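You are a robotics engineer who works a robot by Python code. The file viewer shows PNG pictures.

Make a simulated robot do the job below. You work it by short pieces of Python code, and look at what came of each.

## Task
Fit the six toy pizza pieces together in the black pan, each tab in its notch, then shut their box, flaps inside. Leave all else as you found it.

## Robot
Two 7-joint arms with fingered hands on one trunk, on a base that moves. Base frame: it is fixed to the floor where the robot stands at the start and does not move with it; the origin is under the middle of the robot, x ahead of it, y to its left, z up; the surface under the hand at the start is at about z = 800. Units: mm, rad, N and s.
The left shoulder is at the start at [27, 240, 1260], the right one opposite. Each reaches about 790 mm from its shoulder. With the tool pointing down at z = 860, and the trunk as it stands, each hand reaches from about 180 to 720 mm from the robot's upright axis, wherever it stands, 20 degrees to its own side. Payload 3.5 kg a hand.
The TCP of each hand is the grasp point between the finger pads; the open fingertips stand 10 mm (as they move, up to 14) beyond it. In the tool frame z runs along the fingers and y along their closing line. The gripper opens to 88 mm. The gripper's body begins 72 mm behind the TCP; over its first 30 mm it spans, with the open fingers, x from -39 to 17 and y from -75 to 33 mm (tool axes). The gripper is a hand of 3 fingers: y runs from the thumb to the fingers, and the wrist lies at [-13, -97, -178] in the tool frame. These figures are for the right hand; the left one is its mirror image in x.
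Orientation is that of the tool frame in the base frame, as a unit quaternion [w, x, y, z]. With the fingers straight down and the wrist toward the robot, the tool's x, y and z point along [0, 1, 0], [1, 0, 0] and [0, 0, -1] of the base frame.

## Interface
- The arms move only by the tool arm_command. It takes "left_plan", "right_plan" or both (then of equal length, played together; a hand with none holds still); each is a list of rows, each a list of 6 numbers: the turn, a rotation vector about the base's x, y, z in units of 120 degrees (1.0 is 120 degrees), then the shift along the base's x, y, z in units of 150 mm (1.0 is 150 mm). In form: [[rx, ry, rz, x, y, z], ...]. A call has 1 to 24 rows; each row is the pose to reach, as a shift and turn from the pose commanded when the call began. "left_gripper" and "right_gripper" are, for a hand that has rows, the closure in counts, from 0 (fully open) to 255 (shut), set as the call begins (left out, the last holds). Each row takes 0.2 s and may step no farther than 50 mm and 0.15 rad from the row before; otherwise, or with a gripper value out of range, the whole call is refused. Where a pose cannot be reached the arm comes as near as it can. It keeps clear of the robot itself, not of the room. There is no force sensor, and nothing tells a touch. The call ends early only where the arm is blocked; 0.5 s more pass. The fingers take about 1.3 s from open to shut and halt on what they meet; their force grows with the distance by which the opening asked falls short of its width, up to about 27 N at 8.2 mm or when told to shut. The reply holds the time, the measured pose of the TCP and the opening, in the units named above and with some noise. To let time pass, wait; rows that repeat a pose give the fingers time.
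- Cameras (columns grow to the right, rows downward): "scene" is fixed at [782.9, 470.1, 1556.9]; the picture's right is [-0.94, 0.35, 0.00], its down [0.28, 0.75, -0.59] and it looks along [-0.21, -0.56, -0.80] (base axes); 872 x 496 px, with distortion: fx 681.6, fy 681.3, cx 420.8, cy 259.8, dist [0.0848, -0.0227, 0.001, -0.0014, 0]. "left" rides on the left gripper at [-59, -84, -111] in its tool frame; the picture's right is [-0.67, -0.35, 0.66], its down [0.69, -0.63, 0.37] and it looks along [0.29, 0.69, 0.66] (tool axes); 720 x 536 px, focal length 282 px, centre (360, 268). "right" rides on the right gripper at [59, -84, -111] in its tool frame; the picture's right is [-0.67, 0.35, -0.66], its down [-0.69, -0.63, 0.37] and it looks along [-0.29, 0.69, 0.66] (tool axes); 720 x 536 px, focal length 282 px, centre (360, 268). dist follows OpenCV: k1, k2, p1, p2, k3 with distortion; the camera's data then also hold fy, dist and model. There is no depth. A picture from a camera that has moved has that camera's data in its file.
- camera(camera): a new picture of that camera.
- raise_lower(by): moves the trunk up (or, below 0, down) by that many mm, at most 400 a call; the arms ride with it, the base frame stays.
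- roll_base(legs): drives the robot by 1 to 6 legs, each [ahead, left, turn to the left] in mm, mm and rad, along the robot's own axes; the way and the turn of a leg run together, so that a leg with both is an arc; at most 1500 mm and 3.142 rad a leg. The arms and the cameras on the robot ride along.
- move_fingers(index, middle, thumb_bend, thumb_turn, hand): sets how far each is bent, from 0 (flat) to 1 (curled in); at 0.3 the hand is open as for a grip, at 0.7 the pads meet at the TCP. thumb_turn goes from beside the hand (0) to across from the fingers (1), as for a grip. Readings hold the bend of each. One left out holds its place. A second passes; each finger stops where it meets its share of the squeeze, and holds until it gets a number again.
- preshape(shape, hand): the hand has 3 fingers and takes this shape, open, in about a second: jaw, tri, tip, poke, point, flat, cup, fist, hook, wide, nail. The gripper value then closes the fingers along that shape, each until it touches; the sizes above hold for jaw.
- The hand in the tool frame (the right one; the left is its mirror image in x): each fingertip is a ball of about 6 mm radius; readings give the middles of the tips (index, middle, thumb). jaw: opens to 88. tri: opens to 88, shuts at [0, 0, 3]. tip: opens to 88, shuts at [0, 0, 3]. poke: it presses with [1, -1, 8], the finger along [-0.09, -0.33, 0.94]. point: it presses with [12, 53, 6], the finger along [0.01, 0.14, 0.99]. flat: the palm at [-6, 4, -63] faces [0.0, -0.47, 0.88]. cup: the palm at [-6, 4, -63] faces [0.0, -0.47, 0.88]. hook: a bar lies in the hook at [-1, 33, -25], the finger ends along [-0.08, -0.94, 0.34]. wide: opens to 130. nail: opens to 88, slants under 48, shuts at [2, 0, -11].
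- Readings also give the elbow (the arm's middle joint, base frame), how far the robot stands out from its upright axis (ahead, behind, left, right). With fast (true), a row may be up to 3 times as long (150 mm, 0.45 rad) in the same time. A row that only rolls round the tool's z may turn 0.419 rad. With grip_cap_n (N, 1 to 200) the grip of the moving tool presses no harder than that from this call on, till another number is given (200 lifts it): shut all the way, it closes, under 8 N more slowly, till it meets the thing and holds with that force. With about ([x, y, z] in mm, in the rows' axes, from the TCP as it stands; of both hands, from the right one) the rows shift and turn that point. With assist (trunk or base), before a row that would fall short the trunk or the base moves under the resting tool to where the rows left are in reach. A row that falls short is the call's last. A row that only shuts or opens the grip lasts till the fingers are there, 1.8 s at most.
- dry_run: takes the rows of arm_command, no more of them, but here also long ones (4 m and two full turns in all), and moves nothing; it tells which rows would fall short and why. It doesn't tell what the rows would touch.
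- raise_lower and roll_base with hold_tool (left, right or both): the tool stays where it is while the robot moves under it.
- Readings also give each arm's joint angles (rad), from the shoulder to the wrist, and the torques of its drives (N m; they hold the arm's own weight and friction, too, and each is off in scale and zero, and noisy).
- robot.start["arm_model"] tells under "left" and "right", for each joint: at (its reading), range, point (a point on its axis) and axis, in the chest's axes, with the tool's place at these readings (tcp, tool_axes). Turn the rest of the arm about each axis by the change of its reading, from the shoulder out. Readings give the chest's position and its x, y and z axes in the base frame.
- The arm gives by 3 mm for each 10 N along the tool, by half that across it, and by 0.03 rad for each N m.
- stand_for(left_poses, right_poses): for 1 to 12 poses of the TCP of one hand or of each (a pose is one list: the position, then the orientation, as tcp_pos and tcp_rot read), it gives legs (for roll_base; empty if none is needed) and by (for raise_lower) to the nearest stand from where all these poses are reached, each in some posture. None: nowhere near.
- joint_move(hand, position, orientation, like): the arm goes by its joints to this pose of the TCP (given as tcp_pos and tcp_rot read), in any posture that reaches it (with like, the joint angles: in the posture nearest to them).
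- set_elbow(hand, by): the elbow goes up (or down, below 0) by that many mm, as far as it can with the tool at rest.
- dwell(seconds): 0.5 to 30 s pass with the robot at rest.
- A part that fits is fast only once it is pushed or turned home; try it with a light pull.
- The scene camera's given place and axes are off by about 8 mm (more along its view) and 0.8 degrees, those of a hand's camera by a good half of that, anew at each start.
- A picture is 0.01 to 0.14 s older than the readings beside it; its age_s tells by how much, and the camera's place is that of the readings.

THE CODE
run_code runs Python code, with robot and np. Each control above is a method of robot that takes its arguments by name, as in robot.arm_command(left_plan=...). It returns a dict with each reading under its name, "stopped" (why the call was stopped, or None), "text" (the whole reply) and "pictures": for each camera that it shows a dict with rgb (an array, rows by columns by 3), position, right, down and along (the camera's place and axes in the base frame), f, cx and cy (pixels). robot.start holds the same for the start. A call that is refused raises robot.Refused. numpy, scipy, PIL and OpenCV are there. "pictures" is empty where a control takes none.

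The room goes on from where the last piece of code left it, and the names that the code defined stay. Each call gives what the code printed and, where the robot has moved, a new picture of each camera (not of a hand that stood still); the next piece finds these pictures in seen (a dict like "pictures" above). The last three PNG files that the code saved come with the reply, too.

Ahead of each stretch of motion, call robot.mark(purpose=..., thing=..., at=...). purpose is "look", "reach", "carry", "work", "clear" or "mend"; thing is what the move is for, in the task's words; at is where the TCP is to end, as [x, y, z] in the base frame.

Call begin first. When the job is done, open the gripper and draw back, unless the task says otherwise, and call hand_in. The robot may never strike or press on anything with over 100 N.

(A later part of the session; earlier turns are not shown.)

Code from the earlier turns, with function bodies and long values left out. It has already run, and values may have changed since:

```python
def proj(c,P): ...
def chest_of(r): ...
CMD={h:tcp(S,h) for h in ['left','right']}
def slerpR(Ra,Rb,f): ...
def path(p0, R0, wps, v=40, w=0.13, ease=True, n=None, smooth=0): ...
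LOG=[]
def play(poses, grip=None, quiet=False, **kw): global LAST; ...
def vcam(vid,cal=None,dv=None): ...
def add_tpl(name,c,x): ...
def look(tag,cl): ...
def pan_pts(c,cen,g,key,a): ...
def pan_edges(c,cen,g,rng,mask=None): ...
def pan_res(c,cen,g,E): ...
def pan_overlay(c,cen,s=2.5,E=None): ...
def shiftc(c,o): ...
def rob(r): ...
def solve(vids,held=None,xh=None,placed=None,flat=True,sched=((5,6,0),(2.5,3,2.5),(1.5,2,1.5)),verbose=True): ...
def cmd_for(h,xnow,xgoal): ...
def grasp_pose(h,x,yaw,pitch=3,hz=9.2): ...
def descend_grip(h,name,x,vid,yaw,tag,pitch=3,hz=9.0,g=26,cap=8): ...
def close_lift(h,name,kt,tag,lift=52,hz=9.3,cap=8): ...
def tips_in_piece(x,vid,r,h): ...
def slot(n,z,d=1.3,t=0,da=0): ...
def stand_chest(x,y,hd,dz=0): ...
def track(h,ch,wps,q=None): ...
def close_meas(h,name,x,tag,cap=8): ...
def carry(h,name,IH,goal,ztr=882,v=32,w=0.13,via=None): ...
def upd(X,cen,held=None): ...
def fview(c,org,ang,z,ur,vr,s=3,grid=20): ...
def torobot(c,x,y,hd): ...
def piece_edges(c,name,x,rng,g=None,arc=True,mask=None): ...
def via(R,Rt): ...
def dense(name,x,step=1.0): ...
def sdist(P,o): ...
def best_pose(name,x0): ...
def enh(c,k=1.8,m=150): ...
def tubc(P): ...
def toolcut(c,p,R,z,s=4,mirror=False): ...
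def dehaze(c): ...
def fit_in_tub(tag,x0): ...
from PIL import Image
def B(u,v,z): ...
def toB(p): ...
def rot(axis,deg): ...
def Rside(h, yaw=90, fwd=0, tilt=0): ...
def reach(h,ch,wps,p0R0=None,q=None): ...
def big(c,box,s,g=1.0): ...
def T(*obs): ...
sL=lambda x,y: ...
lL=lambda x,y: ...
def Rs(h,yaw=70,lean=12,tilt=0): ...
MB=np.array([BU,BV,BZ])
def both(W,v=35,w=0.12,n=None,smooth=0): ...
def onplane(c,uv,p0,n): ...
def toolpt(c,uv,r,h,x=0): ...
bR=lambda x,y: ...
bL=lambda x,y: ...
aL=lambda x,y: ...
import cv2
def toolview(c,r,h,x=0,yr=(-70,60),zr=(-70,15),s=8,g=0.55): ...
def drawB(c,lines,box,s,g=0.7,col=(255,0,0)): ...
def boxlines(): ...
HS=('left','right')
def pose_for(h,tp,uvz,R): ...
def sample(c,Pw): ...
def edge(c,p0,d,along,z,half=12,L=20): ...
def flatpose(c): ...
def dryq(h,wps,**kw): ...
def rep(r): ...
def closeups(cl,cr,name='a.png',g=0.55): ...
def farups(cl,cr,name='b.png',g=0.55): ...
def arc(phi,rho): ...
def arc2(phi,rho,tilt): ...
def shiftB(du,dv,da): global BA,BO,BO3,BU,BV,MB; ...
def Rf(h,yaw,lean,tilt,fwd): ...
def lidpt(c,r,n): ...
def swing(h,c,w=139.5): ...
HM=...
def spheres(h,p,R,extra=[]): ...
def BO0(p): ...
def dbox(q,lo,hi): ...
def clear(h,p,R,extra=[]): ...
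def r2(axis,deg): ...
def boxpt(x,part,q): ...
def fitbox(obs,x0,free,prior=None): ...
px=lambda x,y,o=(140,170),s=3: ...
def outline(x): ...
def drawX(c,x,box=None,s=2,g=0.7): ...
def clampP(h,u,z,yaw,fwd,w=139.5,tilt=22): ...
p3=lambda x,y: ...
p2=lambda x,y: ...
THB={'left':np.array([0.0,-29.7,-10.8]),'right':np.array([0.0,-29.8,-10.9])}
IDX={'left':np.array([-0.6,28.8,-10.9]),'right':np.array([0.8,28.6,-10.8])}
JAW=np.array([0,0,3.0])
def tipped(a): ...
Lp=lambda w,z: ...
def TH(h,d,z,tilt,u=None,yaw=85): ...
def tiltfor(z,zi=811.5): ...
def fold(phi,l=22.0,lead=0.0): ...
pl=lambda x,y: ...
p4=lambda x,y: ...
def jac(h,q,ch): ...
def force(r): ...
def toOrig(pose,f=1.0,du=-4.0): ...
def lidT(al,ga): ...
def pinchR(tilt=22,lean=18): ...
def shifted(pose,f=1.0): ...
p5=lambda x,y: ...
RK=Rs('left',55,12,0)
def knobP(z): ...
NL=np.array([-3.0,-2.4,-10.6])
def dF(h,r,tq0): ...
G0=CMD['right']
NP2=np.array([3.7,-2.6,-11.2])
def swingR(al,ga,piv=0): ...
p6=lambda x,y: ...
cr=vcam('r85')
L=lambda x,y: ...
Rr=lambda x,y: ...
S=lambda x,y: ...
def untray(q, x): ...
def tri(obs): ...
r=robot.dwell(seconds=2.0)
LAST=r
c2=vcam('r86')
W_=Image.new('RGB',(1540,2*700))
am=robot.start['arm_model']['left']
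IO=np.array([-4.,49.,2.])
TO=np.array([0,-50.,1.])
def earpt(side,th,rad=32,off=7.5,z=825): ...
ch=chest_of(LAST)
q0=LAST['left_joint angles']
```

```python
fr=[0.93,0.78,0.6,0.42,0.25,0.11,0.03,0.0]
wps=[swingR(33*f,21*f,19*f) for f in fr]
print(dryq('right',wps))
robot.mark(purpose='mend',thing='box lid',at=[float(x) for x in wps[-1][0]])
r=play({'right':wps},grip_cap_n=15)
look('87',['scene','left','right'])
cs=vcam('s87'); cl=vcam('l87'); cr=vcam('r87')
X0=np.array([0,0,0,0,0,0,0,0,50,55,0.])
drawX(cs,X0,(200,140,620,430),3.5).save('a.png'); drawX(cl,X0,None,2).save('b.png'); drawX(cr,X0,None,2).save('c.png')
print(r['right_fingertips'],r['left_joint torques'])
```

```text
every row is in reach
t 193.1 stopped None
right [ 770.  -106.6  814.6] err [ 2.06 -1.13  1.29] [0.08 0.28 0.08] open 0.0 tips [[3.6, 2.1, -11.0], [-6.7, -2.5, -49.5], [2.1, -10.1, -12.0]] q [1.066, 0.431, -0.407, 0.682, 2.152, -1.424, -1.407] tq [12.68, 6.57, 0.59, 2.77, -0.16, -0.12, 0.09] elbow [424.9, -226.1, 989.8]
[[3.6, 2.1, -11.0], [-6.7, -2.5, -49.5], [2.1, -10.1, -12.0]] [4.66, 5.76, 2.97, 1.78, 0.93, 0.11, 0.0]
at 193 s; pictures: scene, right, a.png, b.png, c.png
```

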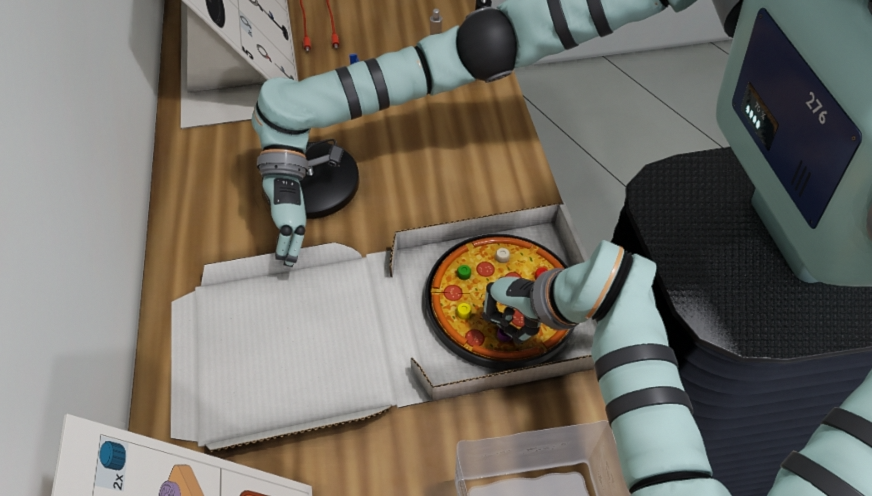

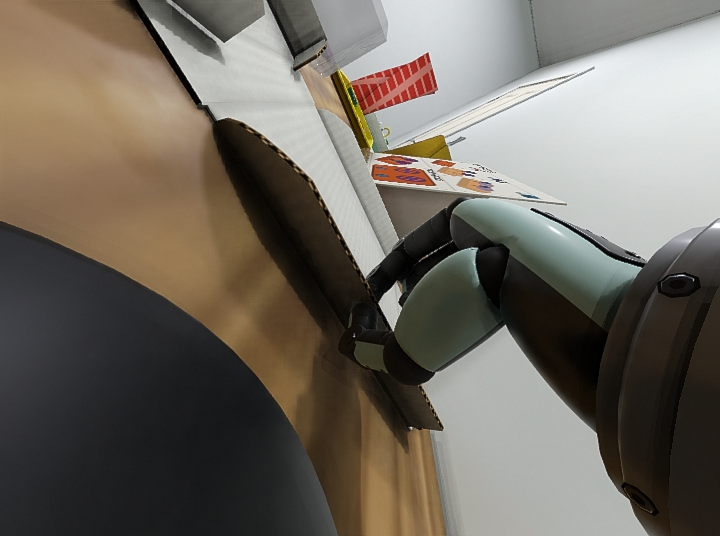

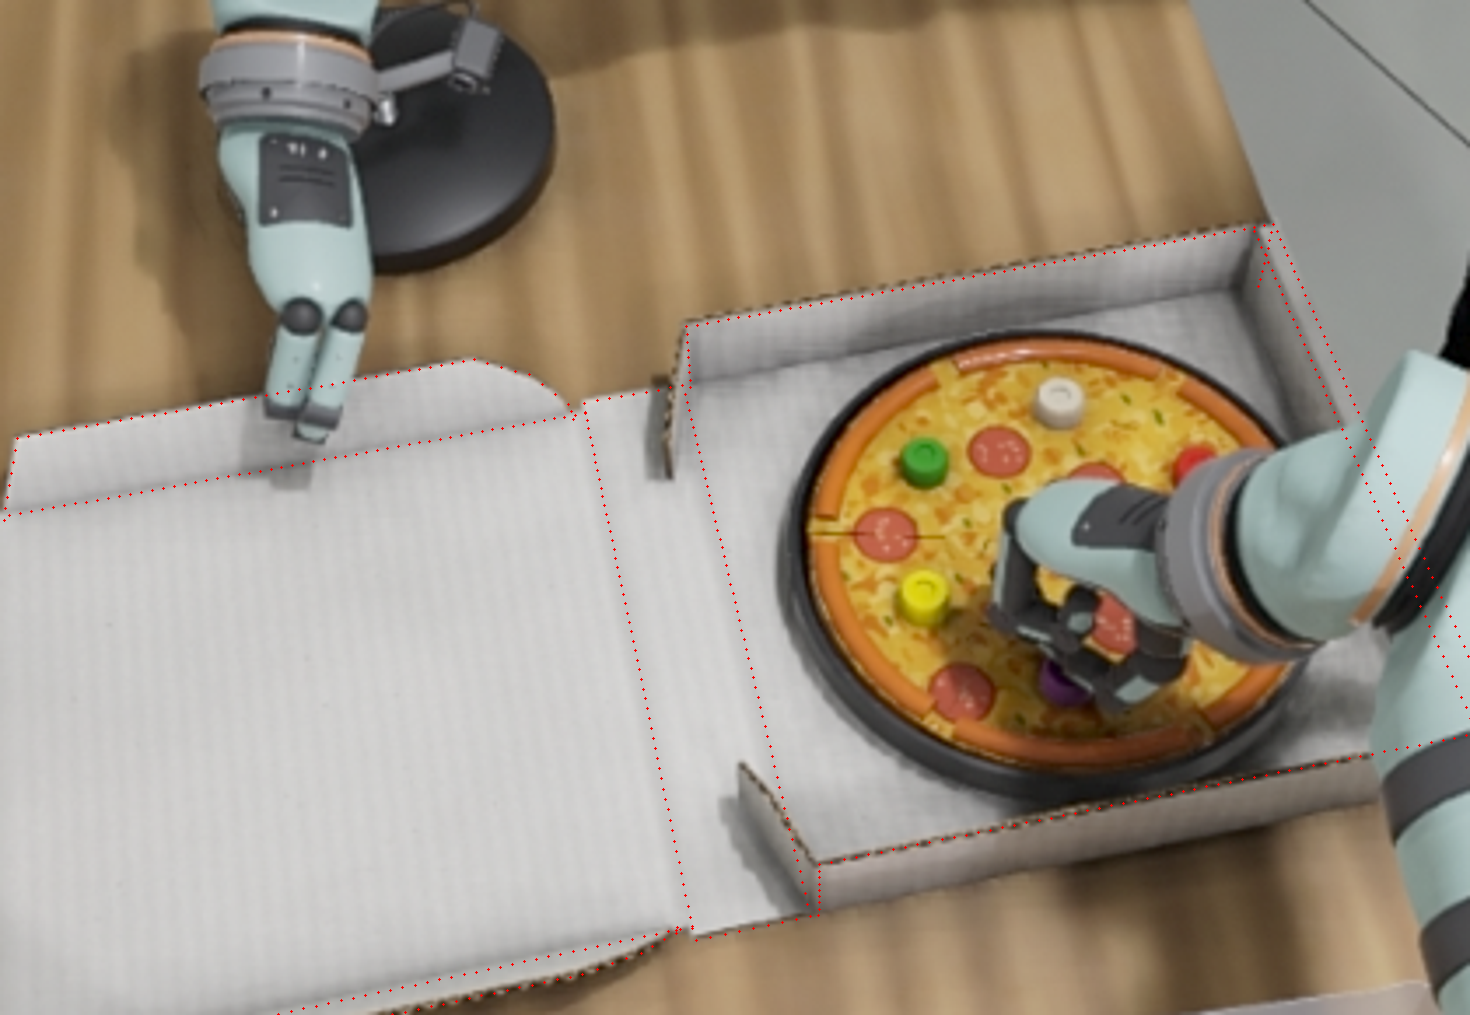

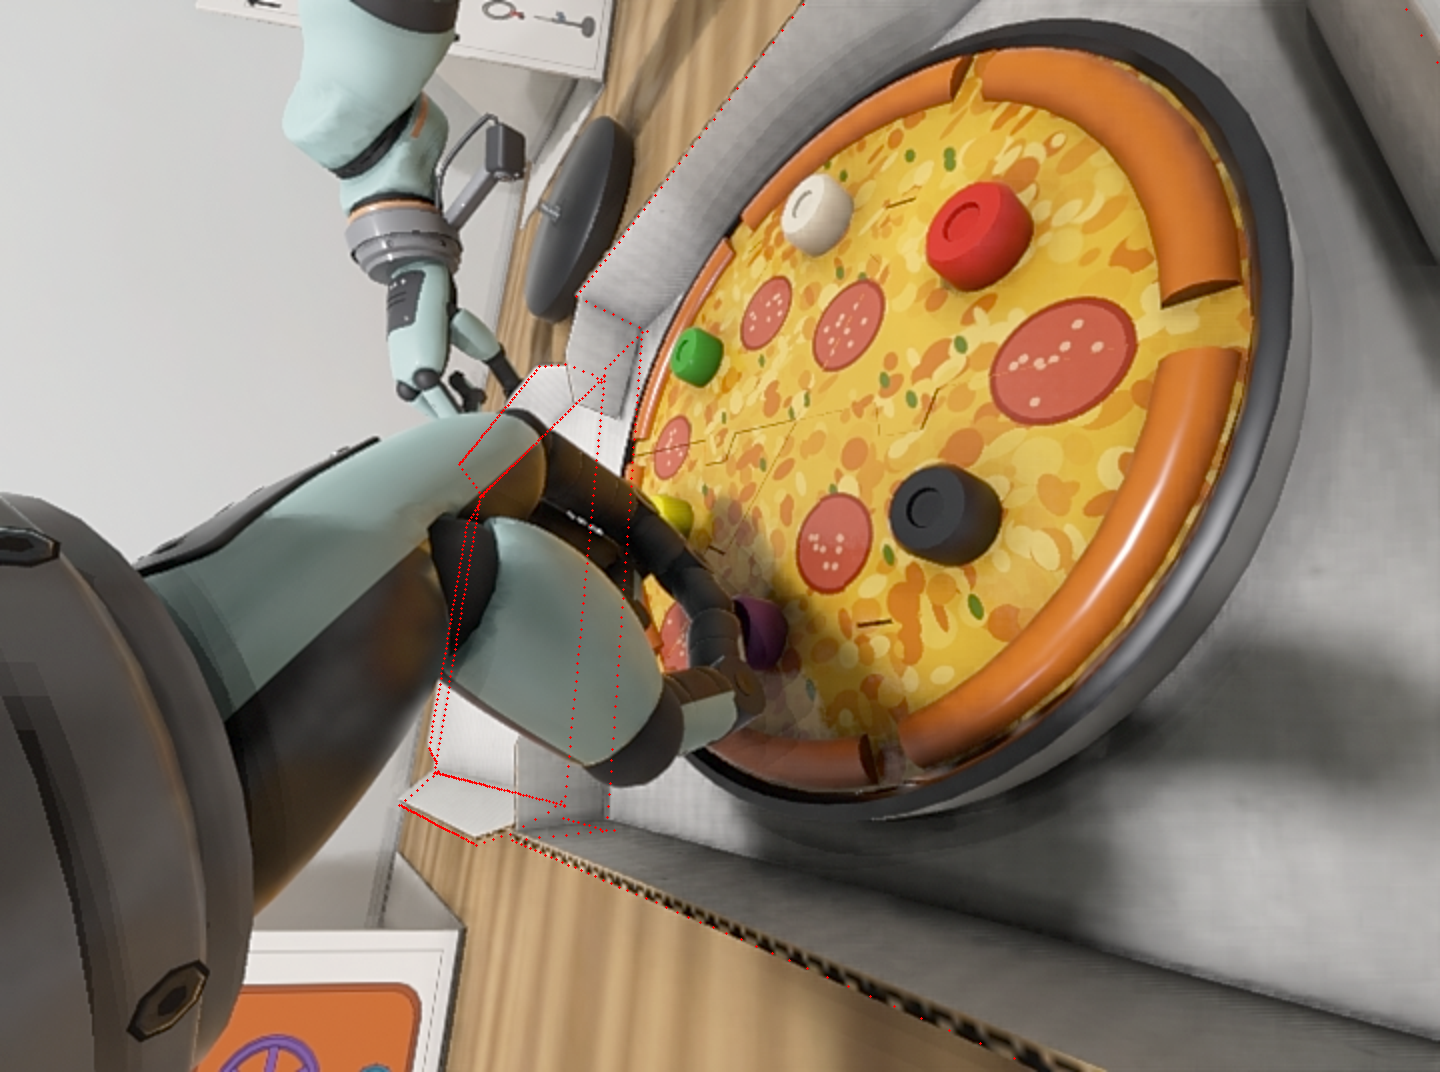

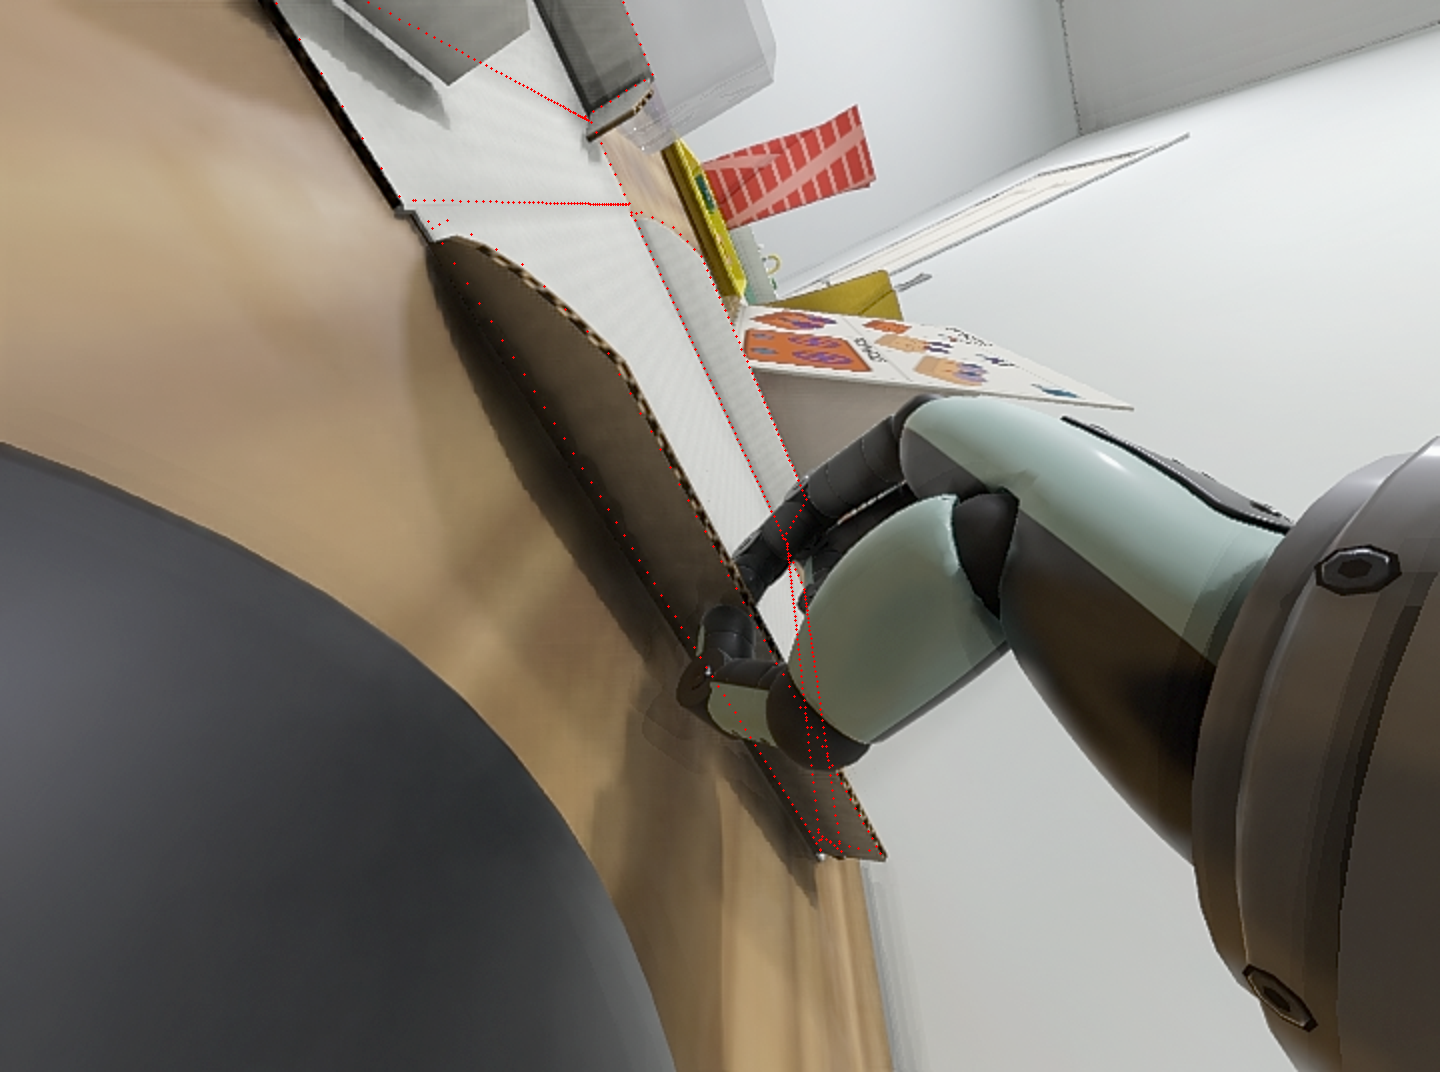

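```python
RLe=Rs('left',50,12,-20)
p0,R0=CMD['left']
w1=[(p0+np.array([0,0,22.]),R0),pose_for('left',IO,(-15,80,872),RLe),pose_for('left',IO,earpt(1,72,off=16,z=856),RLe)]
A=path(p0,R0,w1,v=30,w=0.1,n=8)
A+=[pose_for('left',IO,earpt(1,72,off=16,z=z),RLe) for z in (840,828)]
Bq=[pose_for('left',IO,earpt(1,th),RLe) for th in (74,90,106,122,137,150,158,160)]
print(dryq('left',A+Bq))
print([toB(p+R@IO).round().tolist() for p,R in A])
robot.mark(purpose='work',thing='left rear flap (ear) of the box',at=[float(x) for x in Bq[-1][0]])
r=play({'left':A+Bq},grip={'left':0},grip_cap_n=20)
look('88',['scene','left','right'])
cs=vcam('s88'); cl=vcam('l88'); cr=vcam('r88')
drawX(cs,X0,(300,180,620,430),4).save('a.png'); big(cl,(160,100,560,500),3,0.6).save('b.png'); big(cr,(120,0,400,140),5,0.7).save('c.png')
```

```text
every row is in reach
[[-74.0, 14.0, 835.0], [-65.0, 24.0, 847.0], [-51.0, 38.0, 854.0], [-38.0, 53.0, 861.0], [-25.0, 67.0, 867.0], [-10.0, 80.0, 870.0], [14.0, 85.0, 860.0], [24.0, 88.0, 856.0], [24.0, 88.0, 840.0], [24.0, 88.0, 828.0]]
t 197.1 stopped None
left [594.4 169.2 844.5] err [0.15 0.64 0.28] [ 0.08 -0.04  0.18] open 82.0 tips [[0.4, 49.8, 1.4], [6.8, -3.1, -38.6], [-0.4, -50.6, 1.2]] q [1.239, 0.925, -1.258, 2.142, 1.429, -1.656, 1.161] tq [7.13, 7.33, 7.12, 1.84, -0.2, -0.05, -0.01] elbow [547.9, 465.3, 1076.1]
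at 197 s; pictures: scene, left, a.png, b.png, c.png
```

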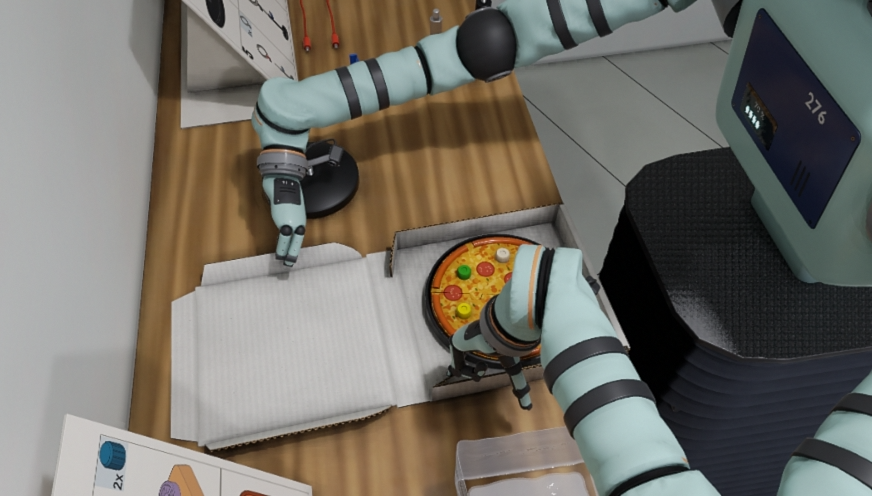

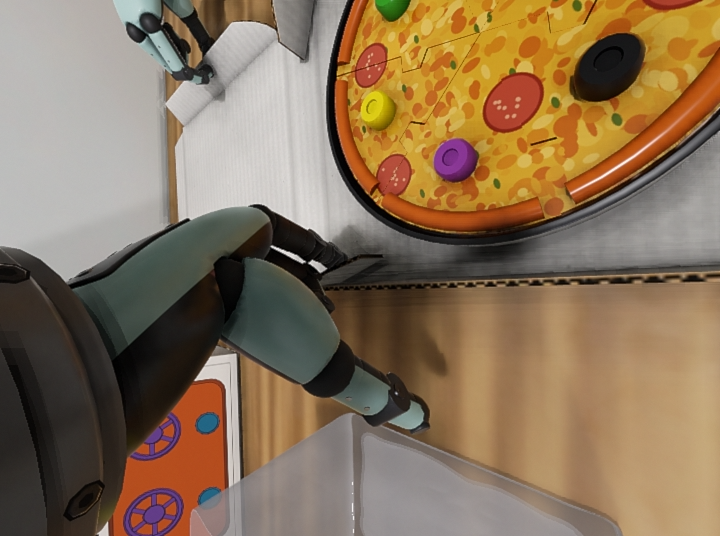

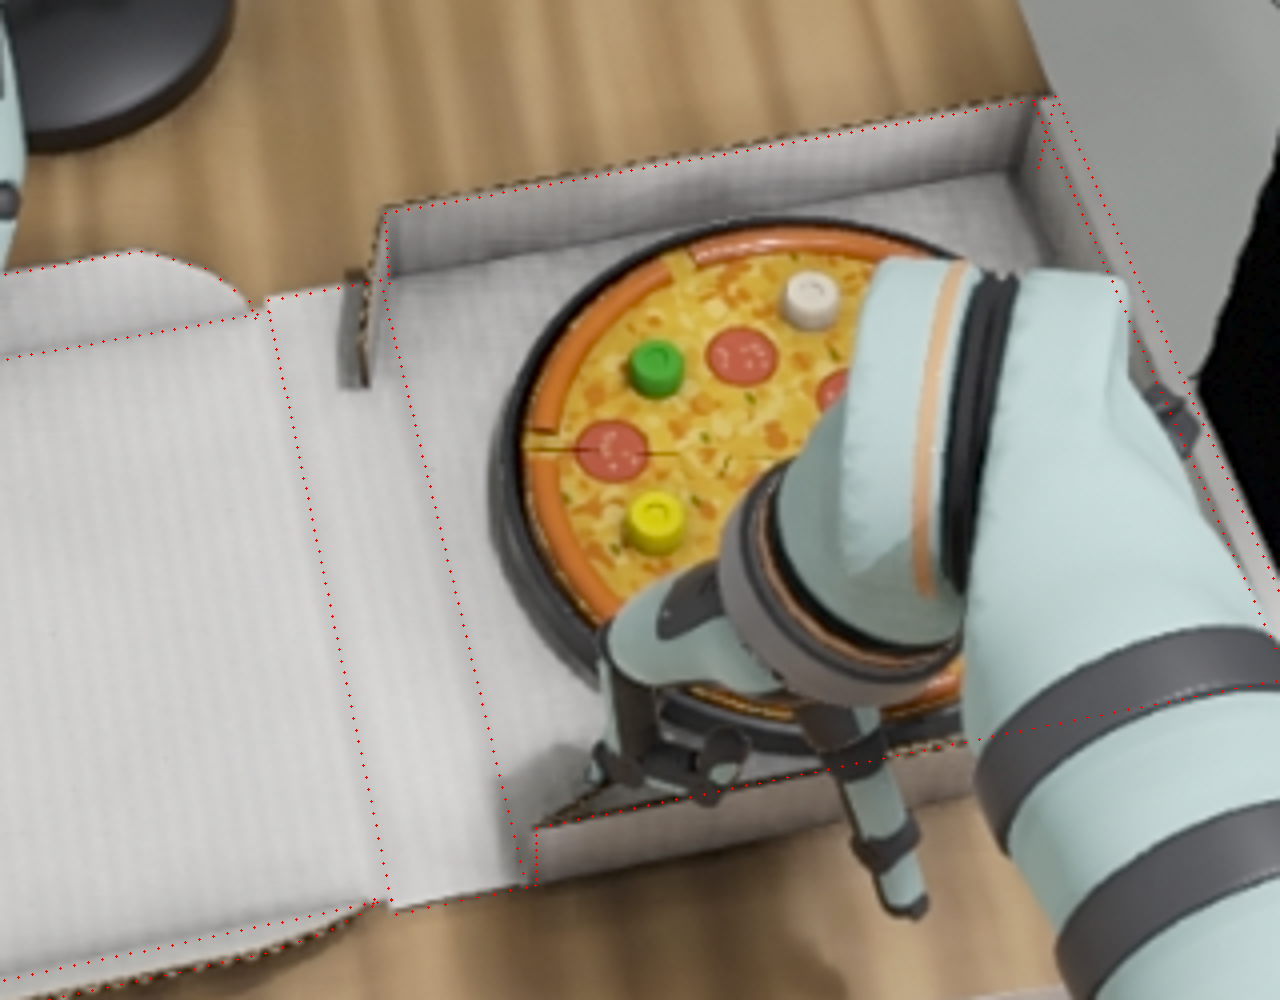

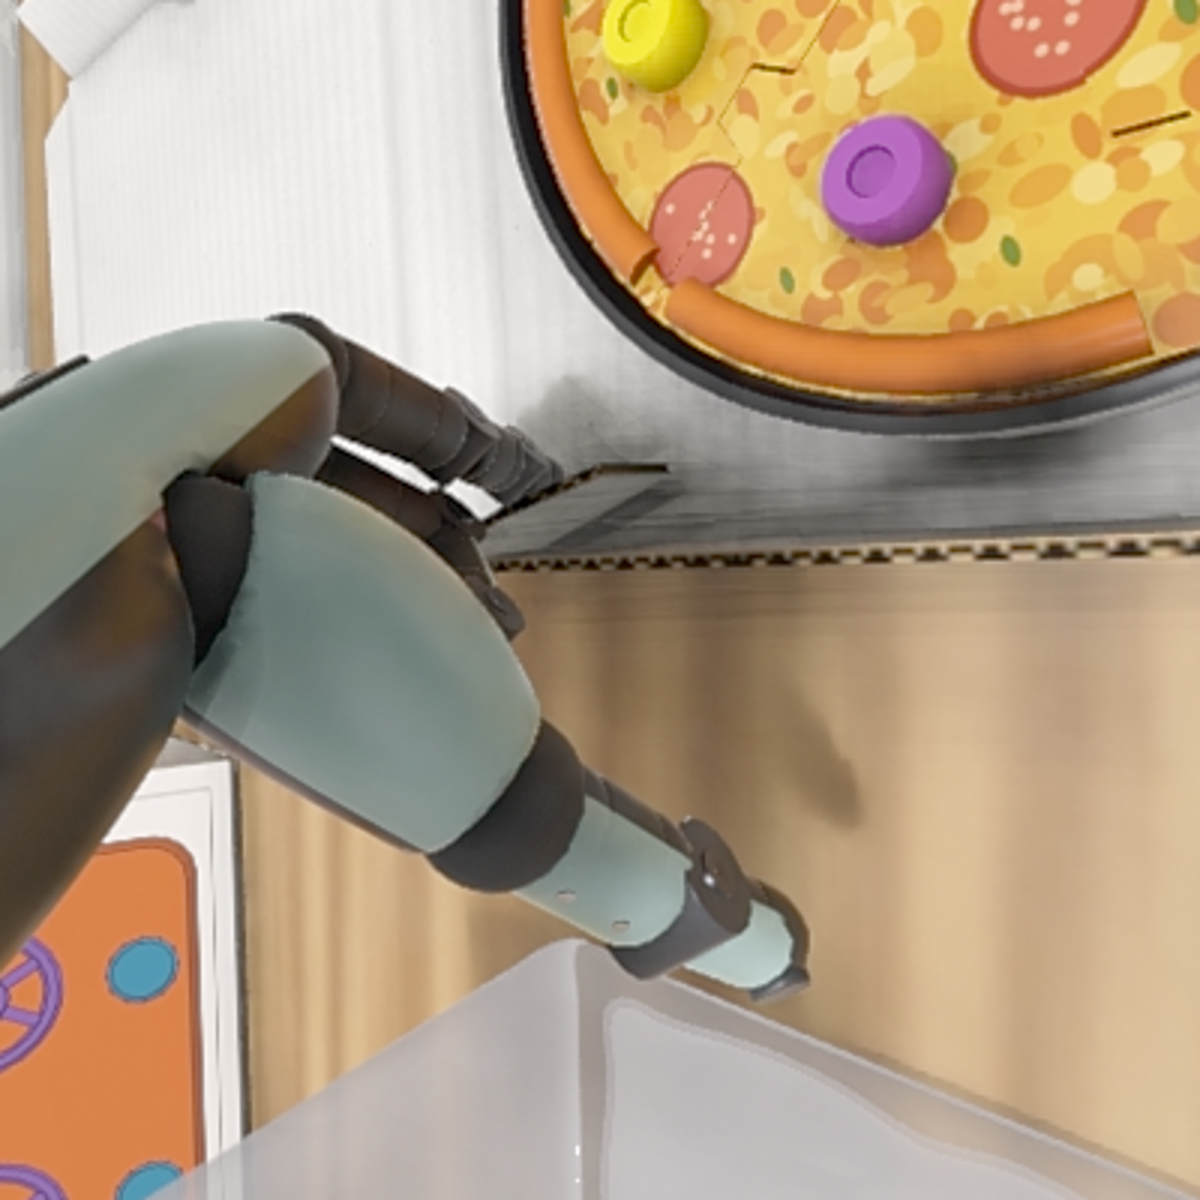

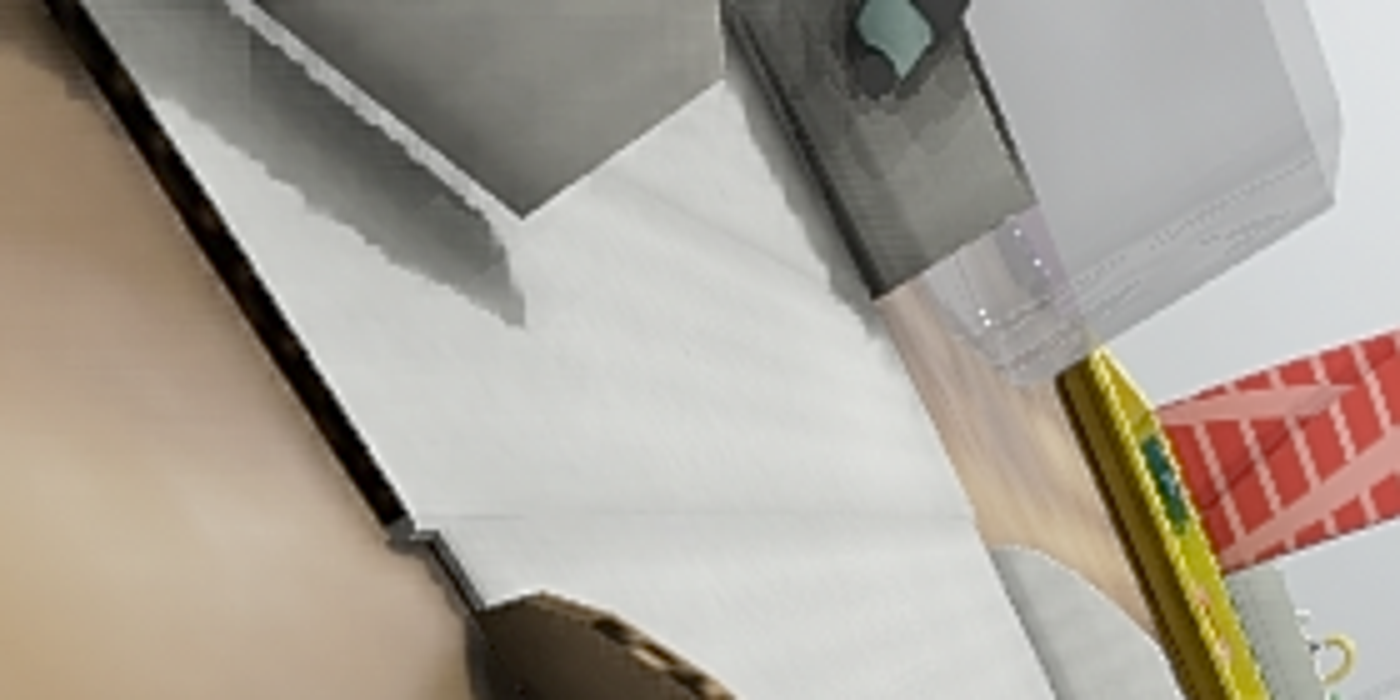

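```python
IO=np.array([0.4,49.8,1.4])
RRe=Rs('left',38,5,-20)
p0,R0=CMD['left']
w1=[pose_for('left',IO,(-22,86,856),RLe),pose_for('left',IO,(2,0,868),slerpR(RLe,RRe,0.5)),pose_for('left',IO,earpt(-1,72,off=16,z=856),RRe)]
A=path(p0,R0,w1,v=38,w=0.1)
print(len(A),dryq('left',A))
robot.mark(purpose='reach',thing='right rear flap (ear) of the box',at=[float(x) for x in A[-1][0]])
r=play({'left':A})
look('89',['scene','left','right'])
cs=vcam('s89'); cl=vcam('l89'); cr=vcam('r89')
drawX(cs,X0,(300,180,620,430),4).save('a.png'); big(cl,(160,100,560,500),3,0.6).save('b.png'); big(cr,(120,0,400,140),5,0.7).save('c.png')
```

```text
7 every row is in reach
t 199.0 stopped None
left [610.5 -30.7 874.2] err [ 0.58 -0.61 -0.2 ] [0.33 0.13 0.19] open 80.6 tips [[0.7, 48.2, 2.2], [6.8, -3.1, -38.6], [-0.4, -50.6, 1.2]] q [1.508, 0.34, -1.25, 1.489, 1.613, -1.714, 1.349] tq [9.05, 5.41, 7.79, 0.94, -0.27, -0.04, 0.03] elbow [568.9, 275.2, 1085.1]
at 199 s; pictures: scene, left, a.png, b.png, c.png
```

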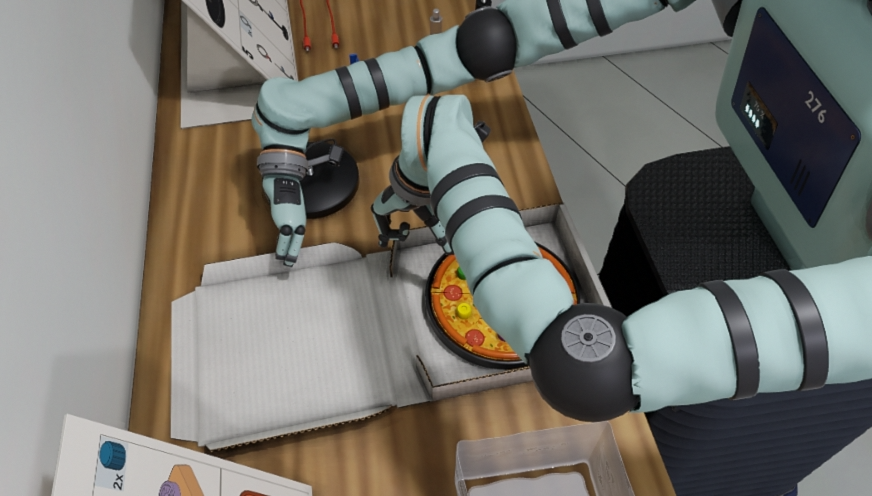

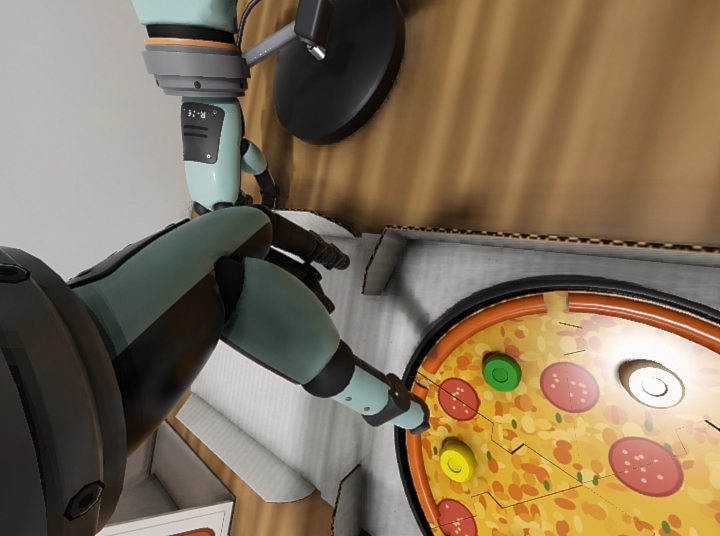

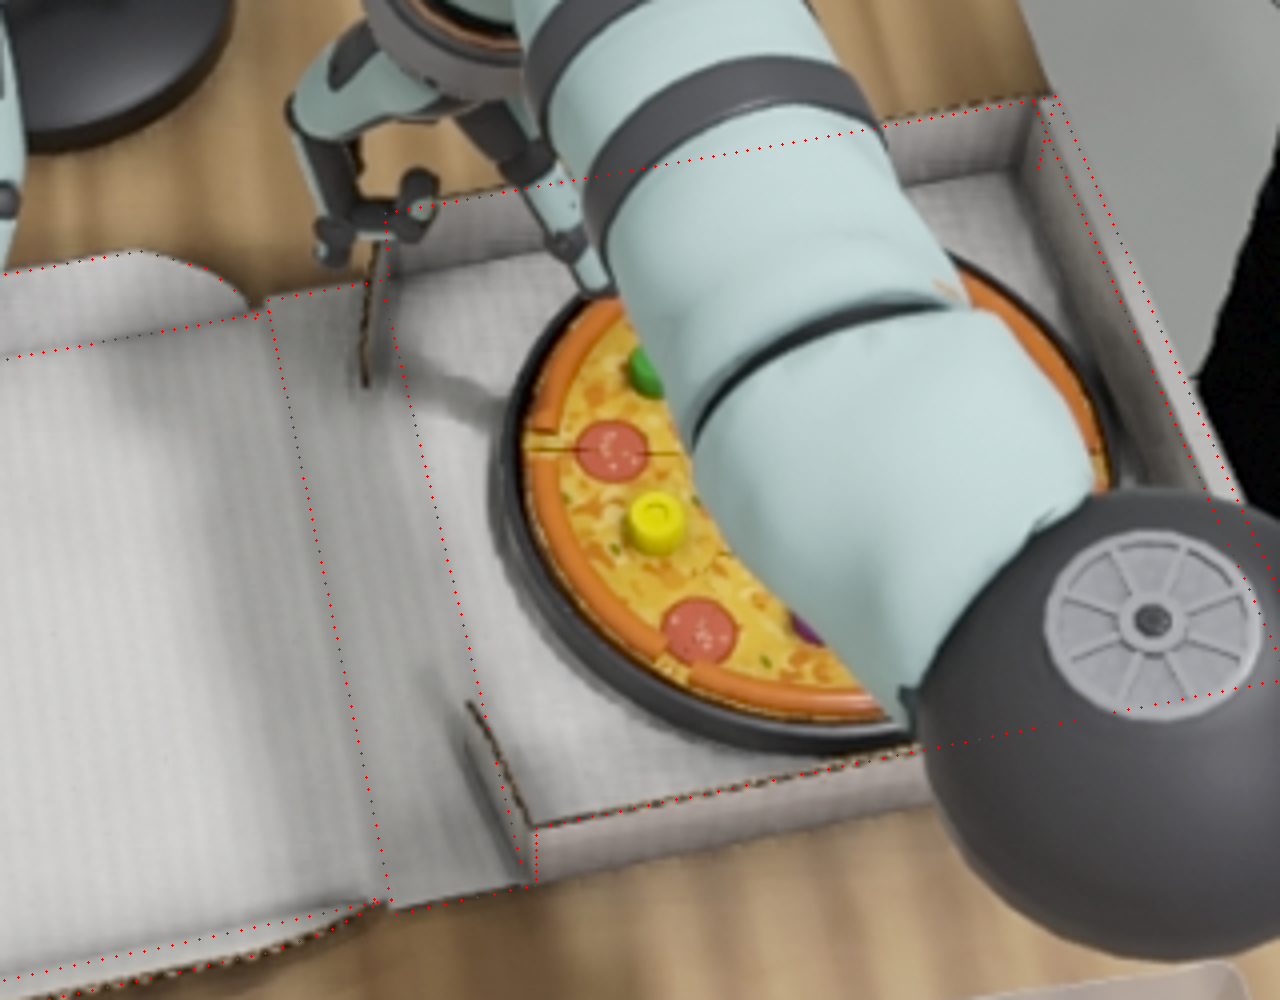

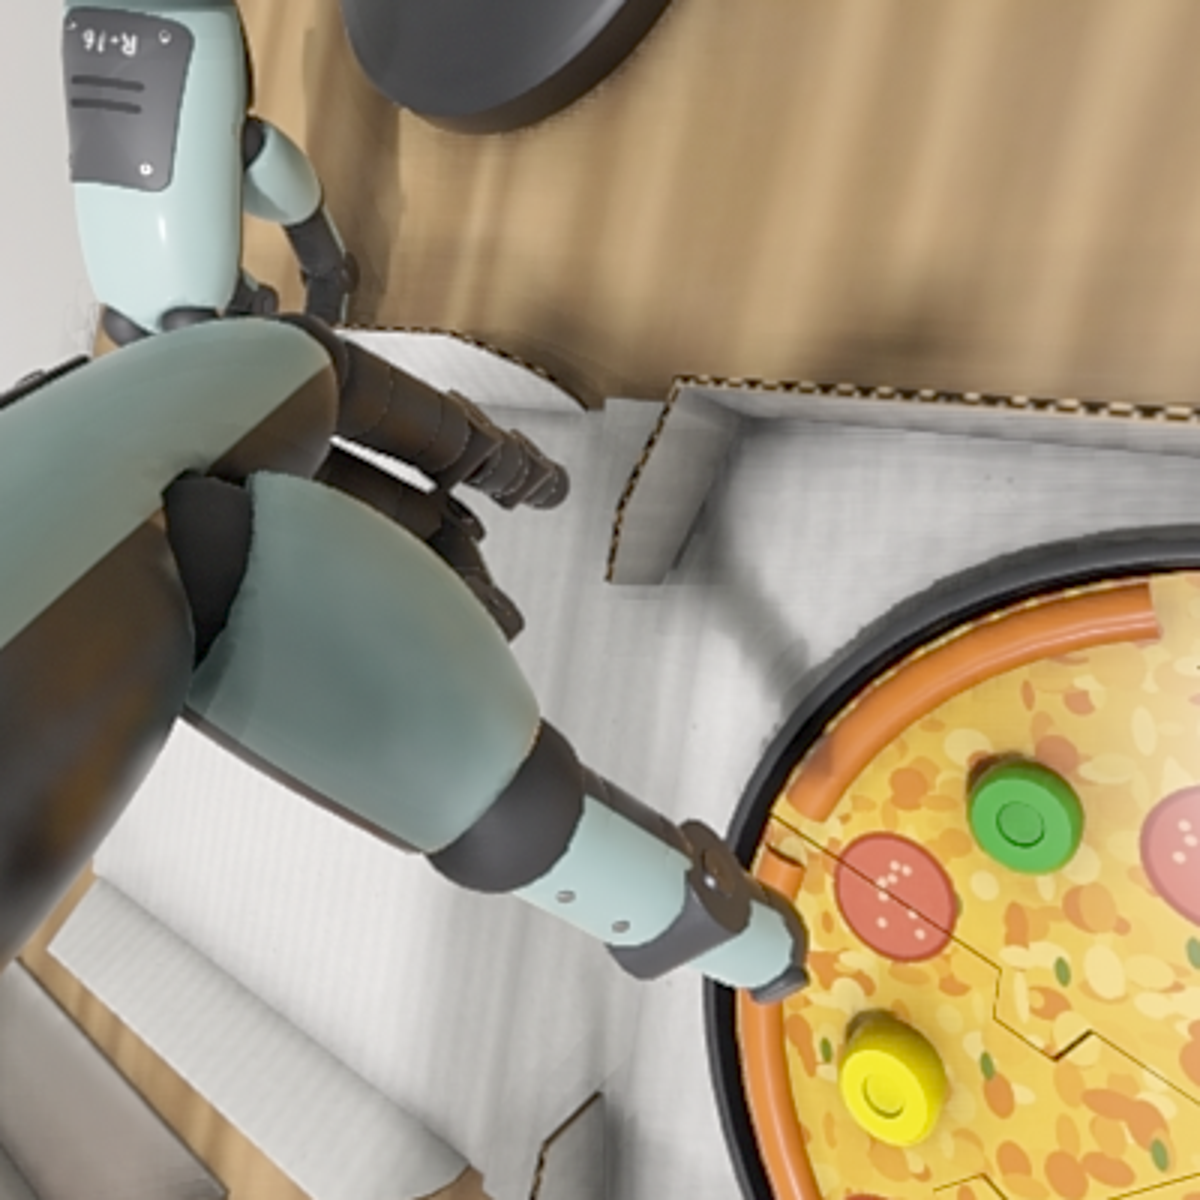

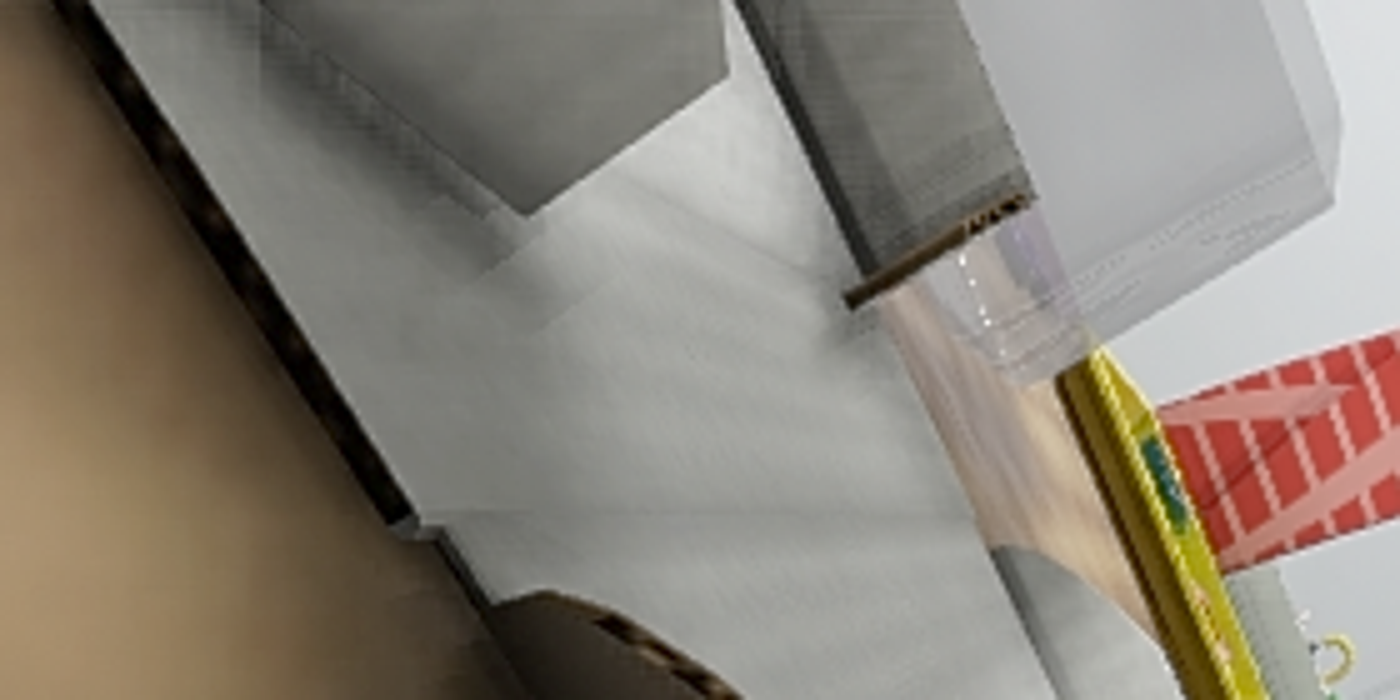

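```python
def earP(side,th,r_,z,x=None):
    t=np.radians(th); return boxpt(X0 if x is None else x,'T',(r_*np.cos(t),side*(115-r_*np.sin(t)),z))
def earlines(c,side,ths,box,s,g=0.8,x=None):
    im=np.array(big(c,box,s,g))
    for th,col in zip(ths,[(255,0,0),(0,200,0),(0,0,255),(255,0,255)]):
        for r_,z in [(0,37.8),(14,37.8),(29.2,37.8),(49.5,29),(49.5,5.4)]:
            uv=np.asarray(proj(c,earP(side,th,r_,z,x))).ravel(); q=((uv-np.array(box[:2])+0.5)*s-0.5)
            cv2.circle(im,(int(round(q[0])),int(round(q[1]))),3,col,-1)
    return Image.fromarray(im)
W_=Image.new('RGB',(1800,1200))
W_.paste(earlines(vcam('s87'),1,[71.5,80,90],(400,345,450,405),10),(0,0))
W_.paste(earlines(cs,1,[71.5,80,90],(400,345,450,405),10),(500,0))
W_.paste(earlines(cl,1,[71.5,80,90],(310,450,390,536),7,0.6),(1000,0))
W_.paste(earlines(vcam('l88'),1,[150,160,170],(310,230,410,300),8,0.6),(0,620))
W_.paste(earlines(cl,-1,[71.5,80,90],(330,210,430,300),6,0.6),(900,620))
W_.save('a.png')
```

```text
at 199 s; pictures: a.png
```

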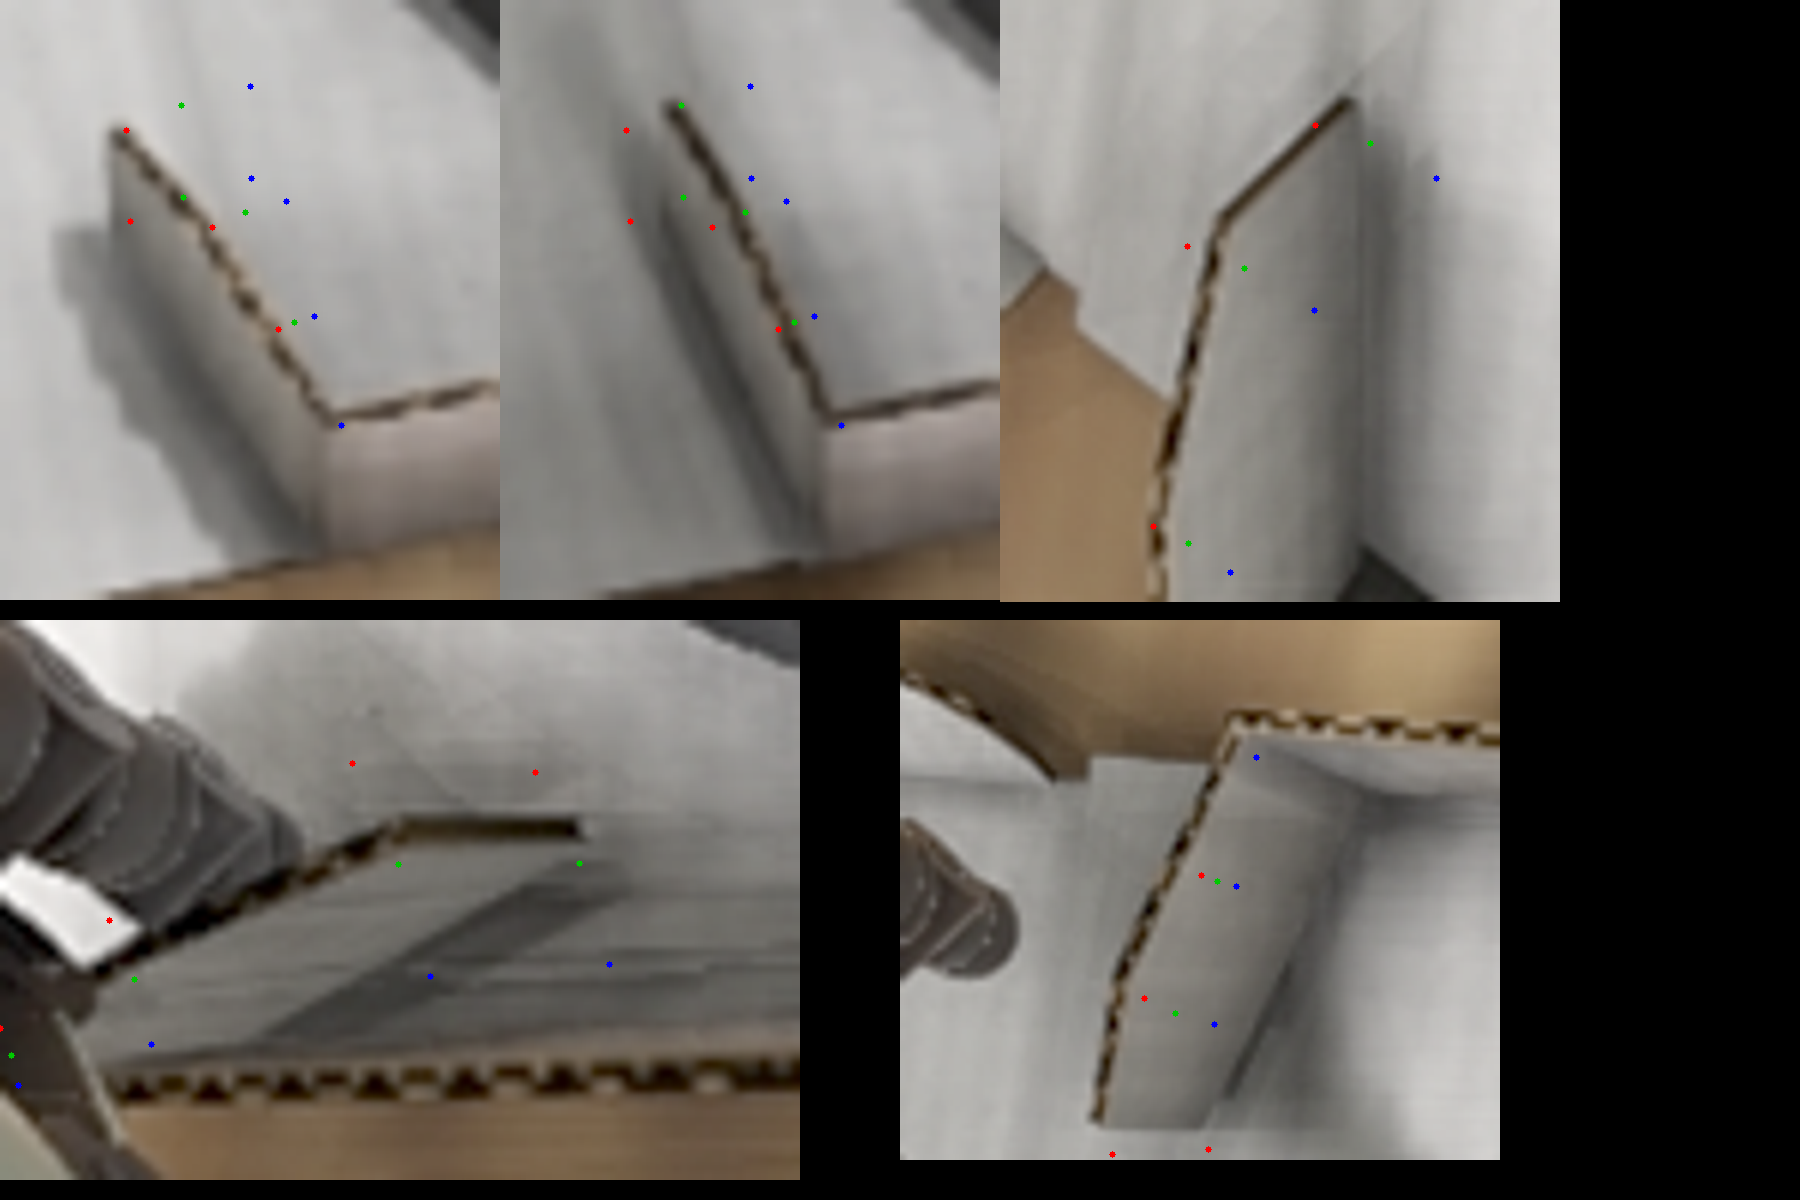

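```python
A=[pose_for('left',IO,earpt(-1,72,off=16,z=z),RRe) for z in (842,828)]
Bq=[pose_for('left',IO,earpt(-1,th),RRe) for th in (74,92,110,128,145,160,170,173)]
print(dryq('left',A+Bq))
robot.mark(purpose='work',thing='right rear flap (ear) of the box',at=[float(x) for x in Bq[-1][0]])
r=play({'left':A+Bq})
look('90',['scene','left','right'])
cs=vcam('s90'); cl=vcam('l90'); cr=vcam('r90')
drawX(cs,X0,(300,180,620,430),4).save('a.png'); earlines(cl,-1,[160,170,180],(280,190,440,330),7,0.6).save('b.png')
```

```text
every row is in reach
t 203.6 stopped None
left [552.6 -34.4 843. ] err [ 0.08  1.66 -0.4 ] [0.18 0.19 0.22] open 74.4 tips [[1.2, 48.1, 1.4], [6.8, -3.1, -38.6], [-0.4, -50.6, 1.2]] q [1.464, 0.297, -1.33, 1.62, 1.541, -1.724, 1.536] tq [8.48, 3.25, 8.43, 1.55, -0.71, 0.32, -0.01] elbow [558.0, 272.0, 1065.0]
at 204 s; pictures: scene, left, a.png, b.png
```

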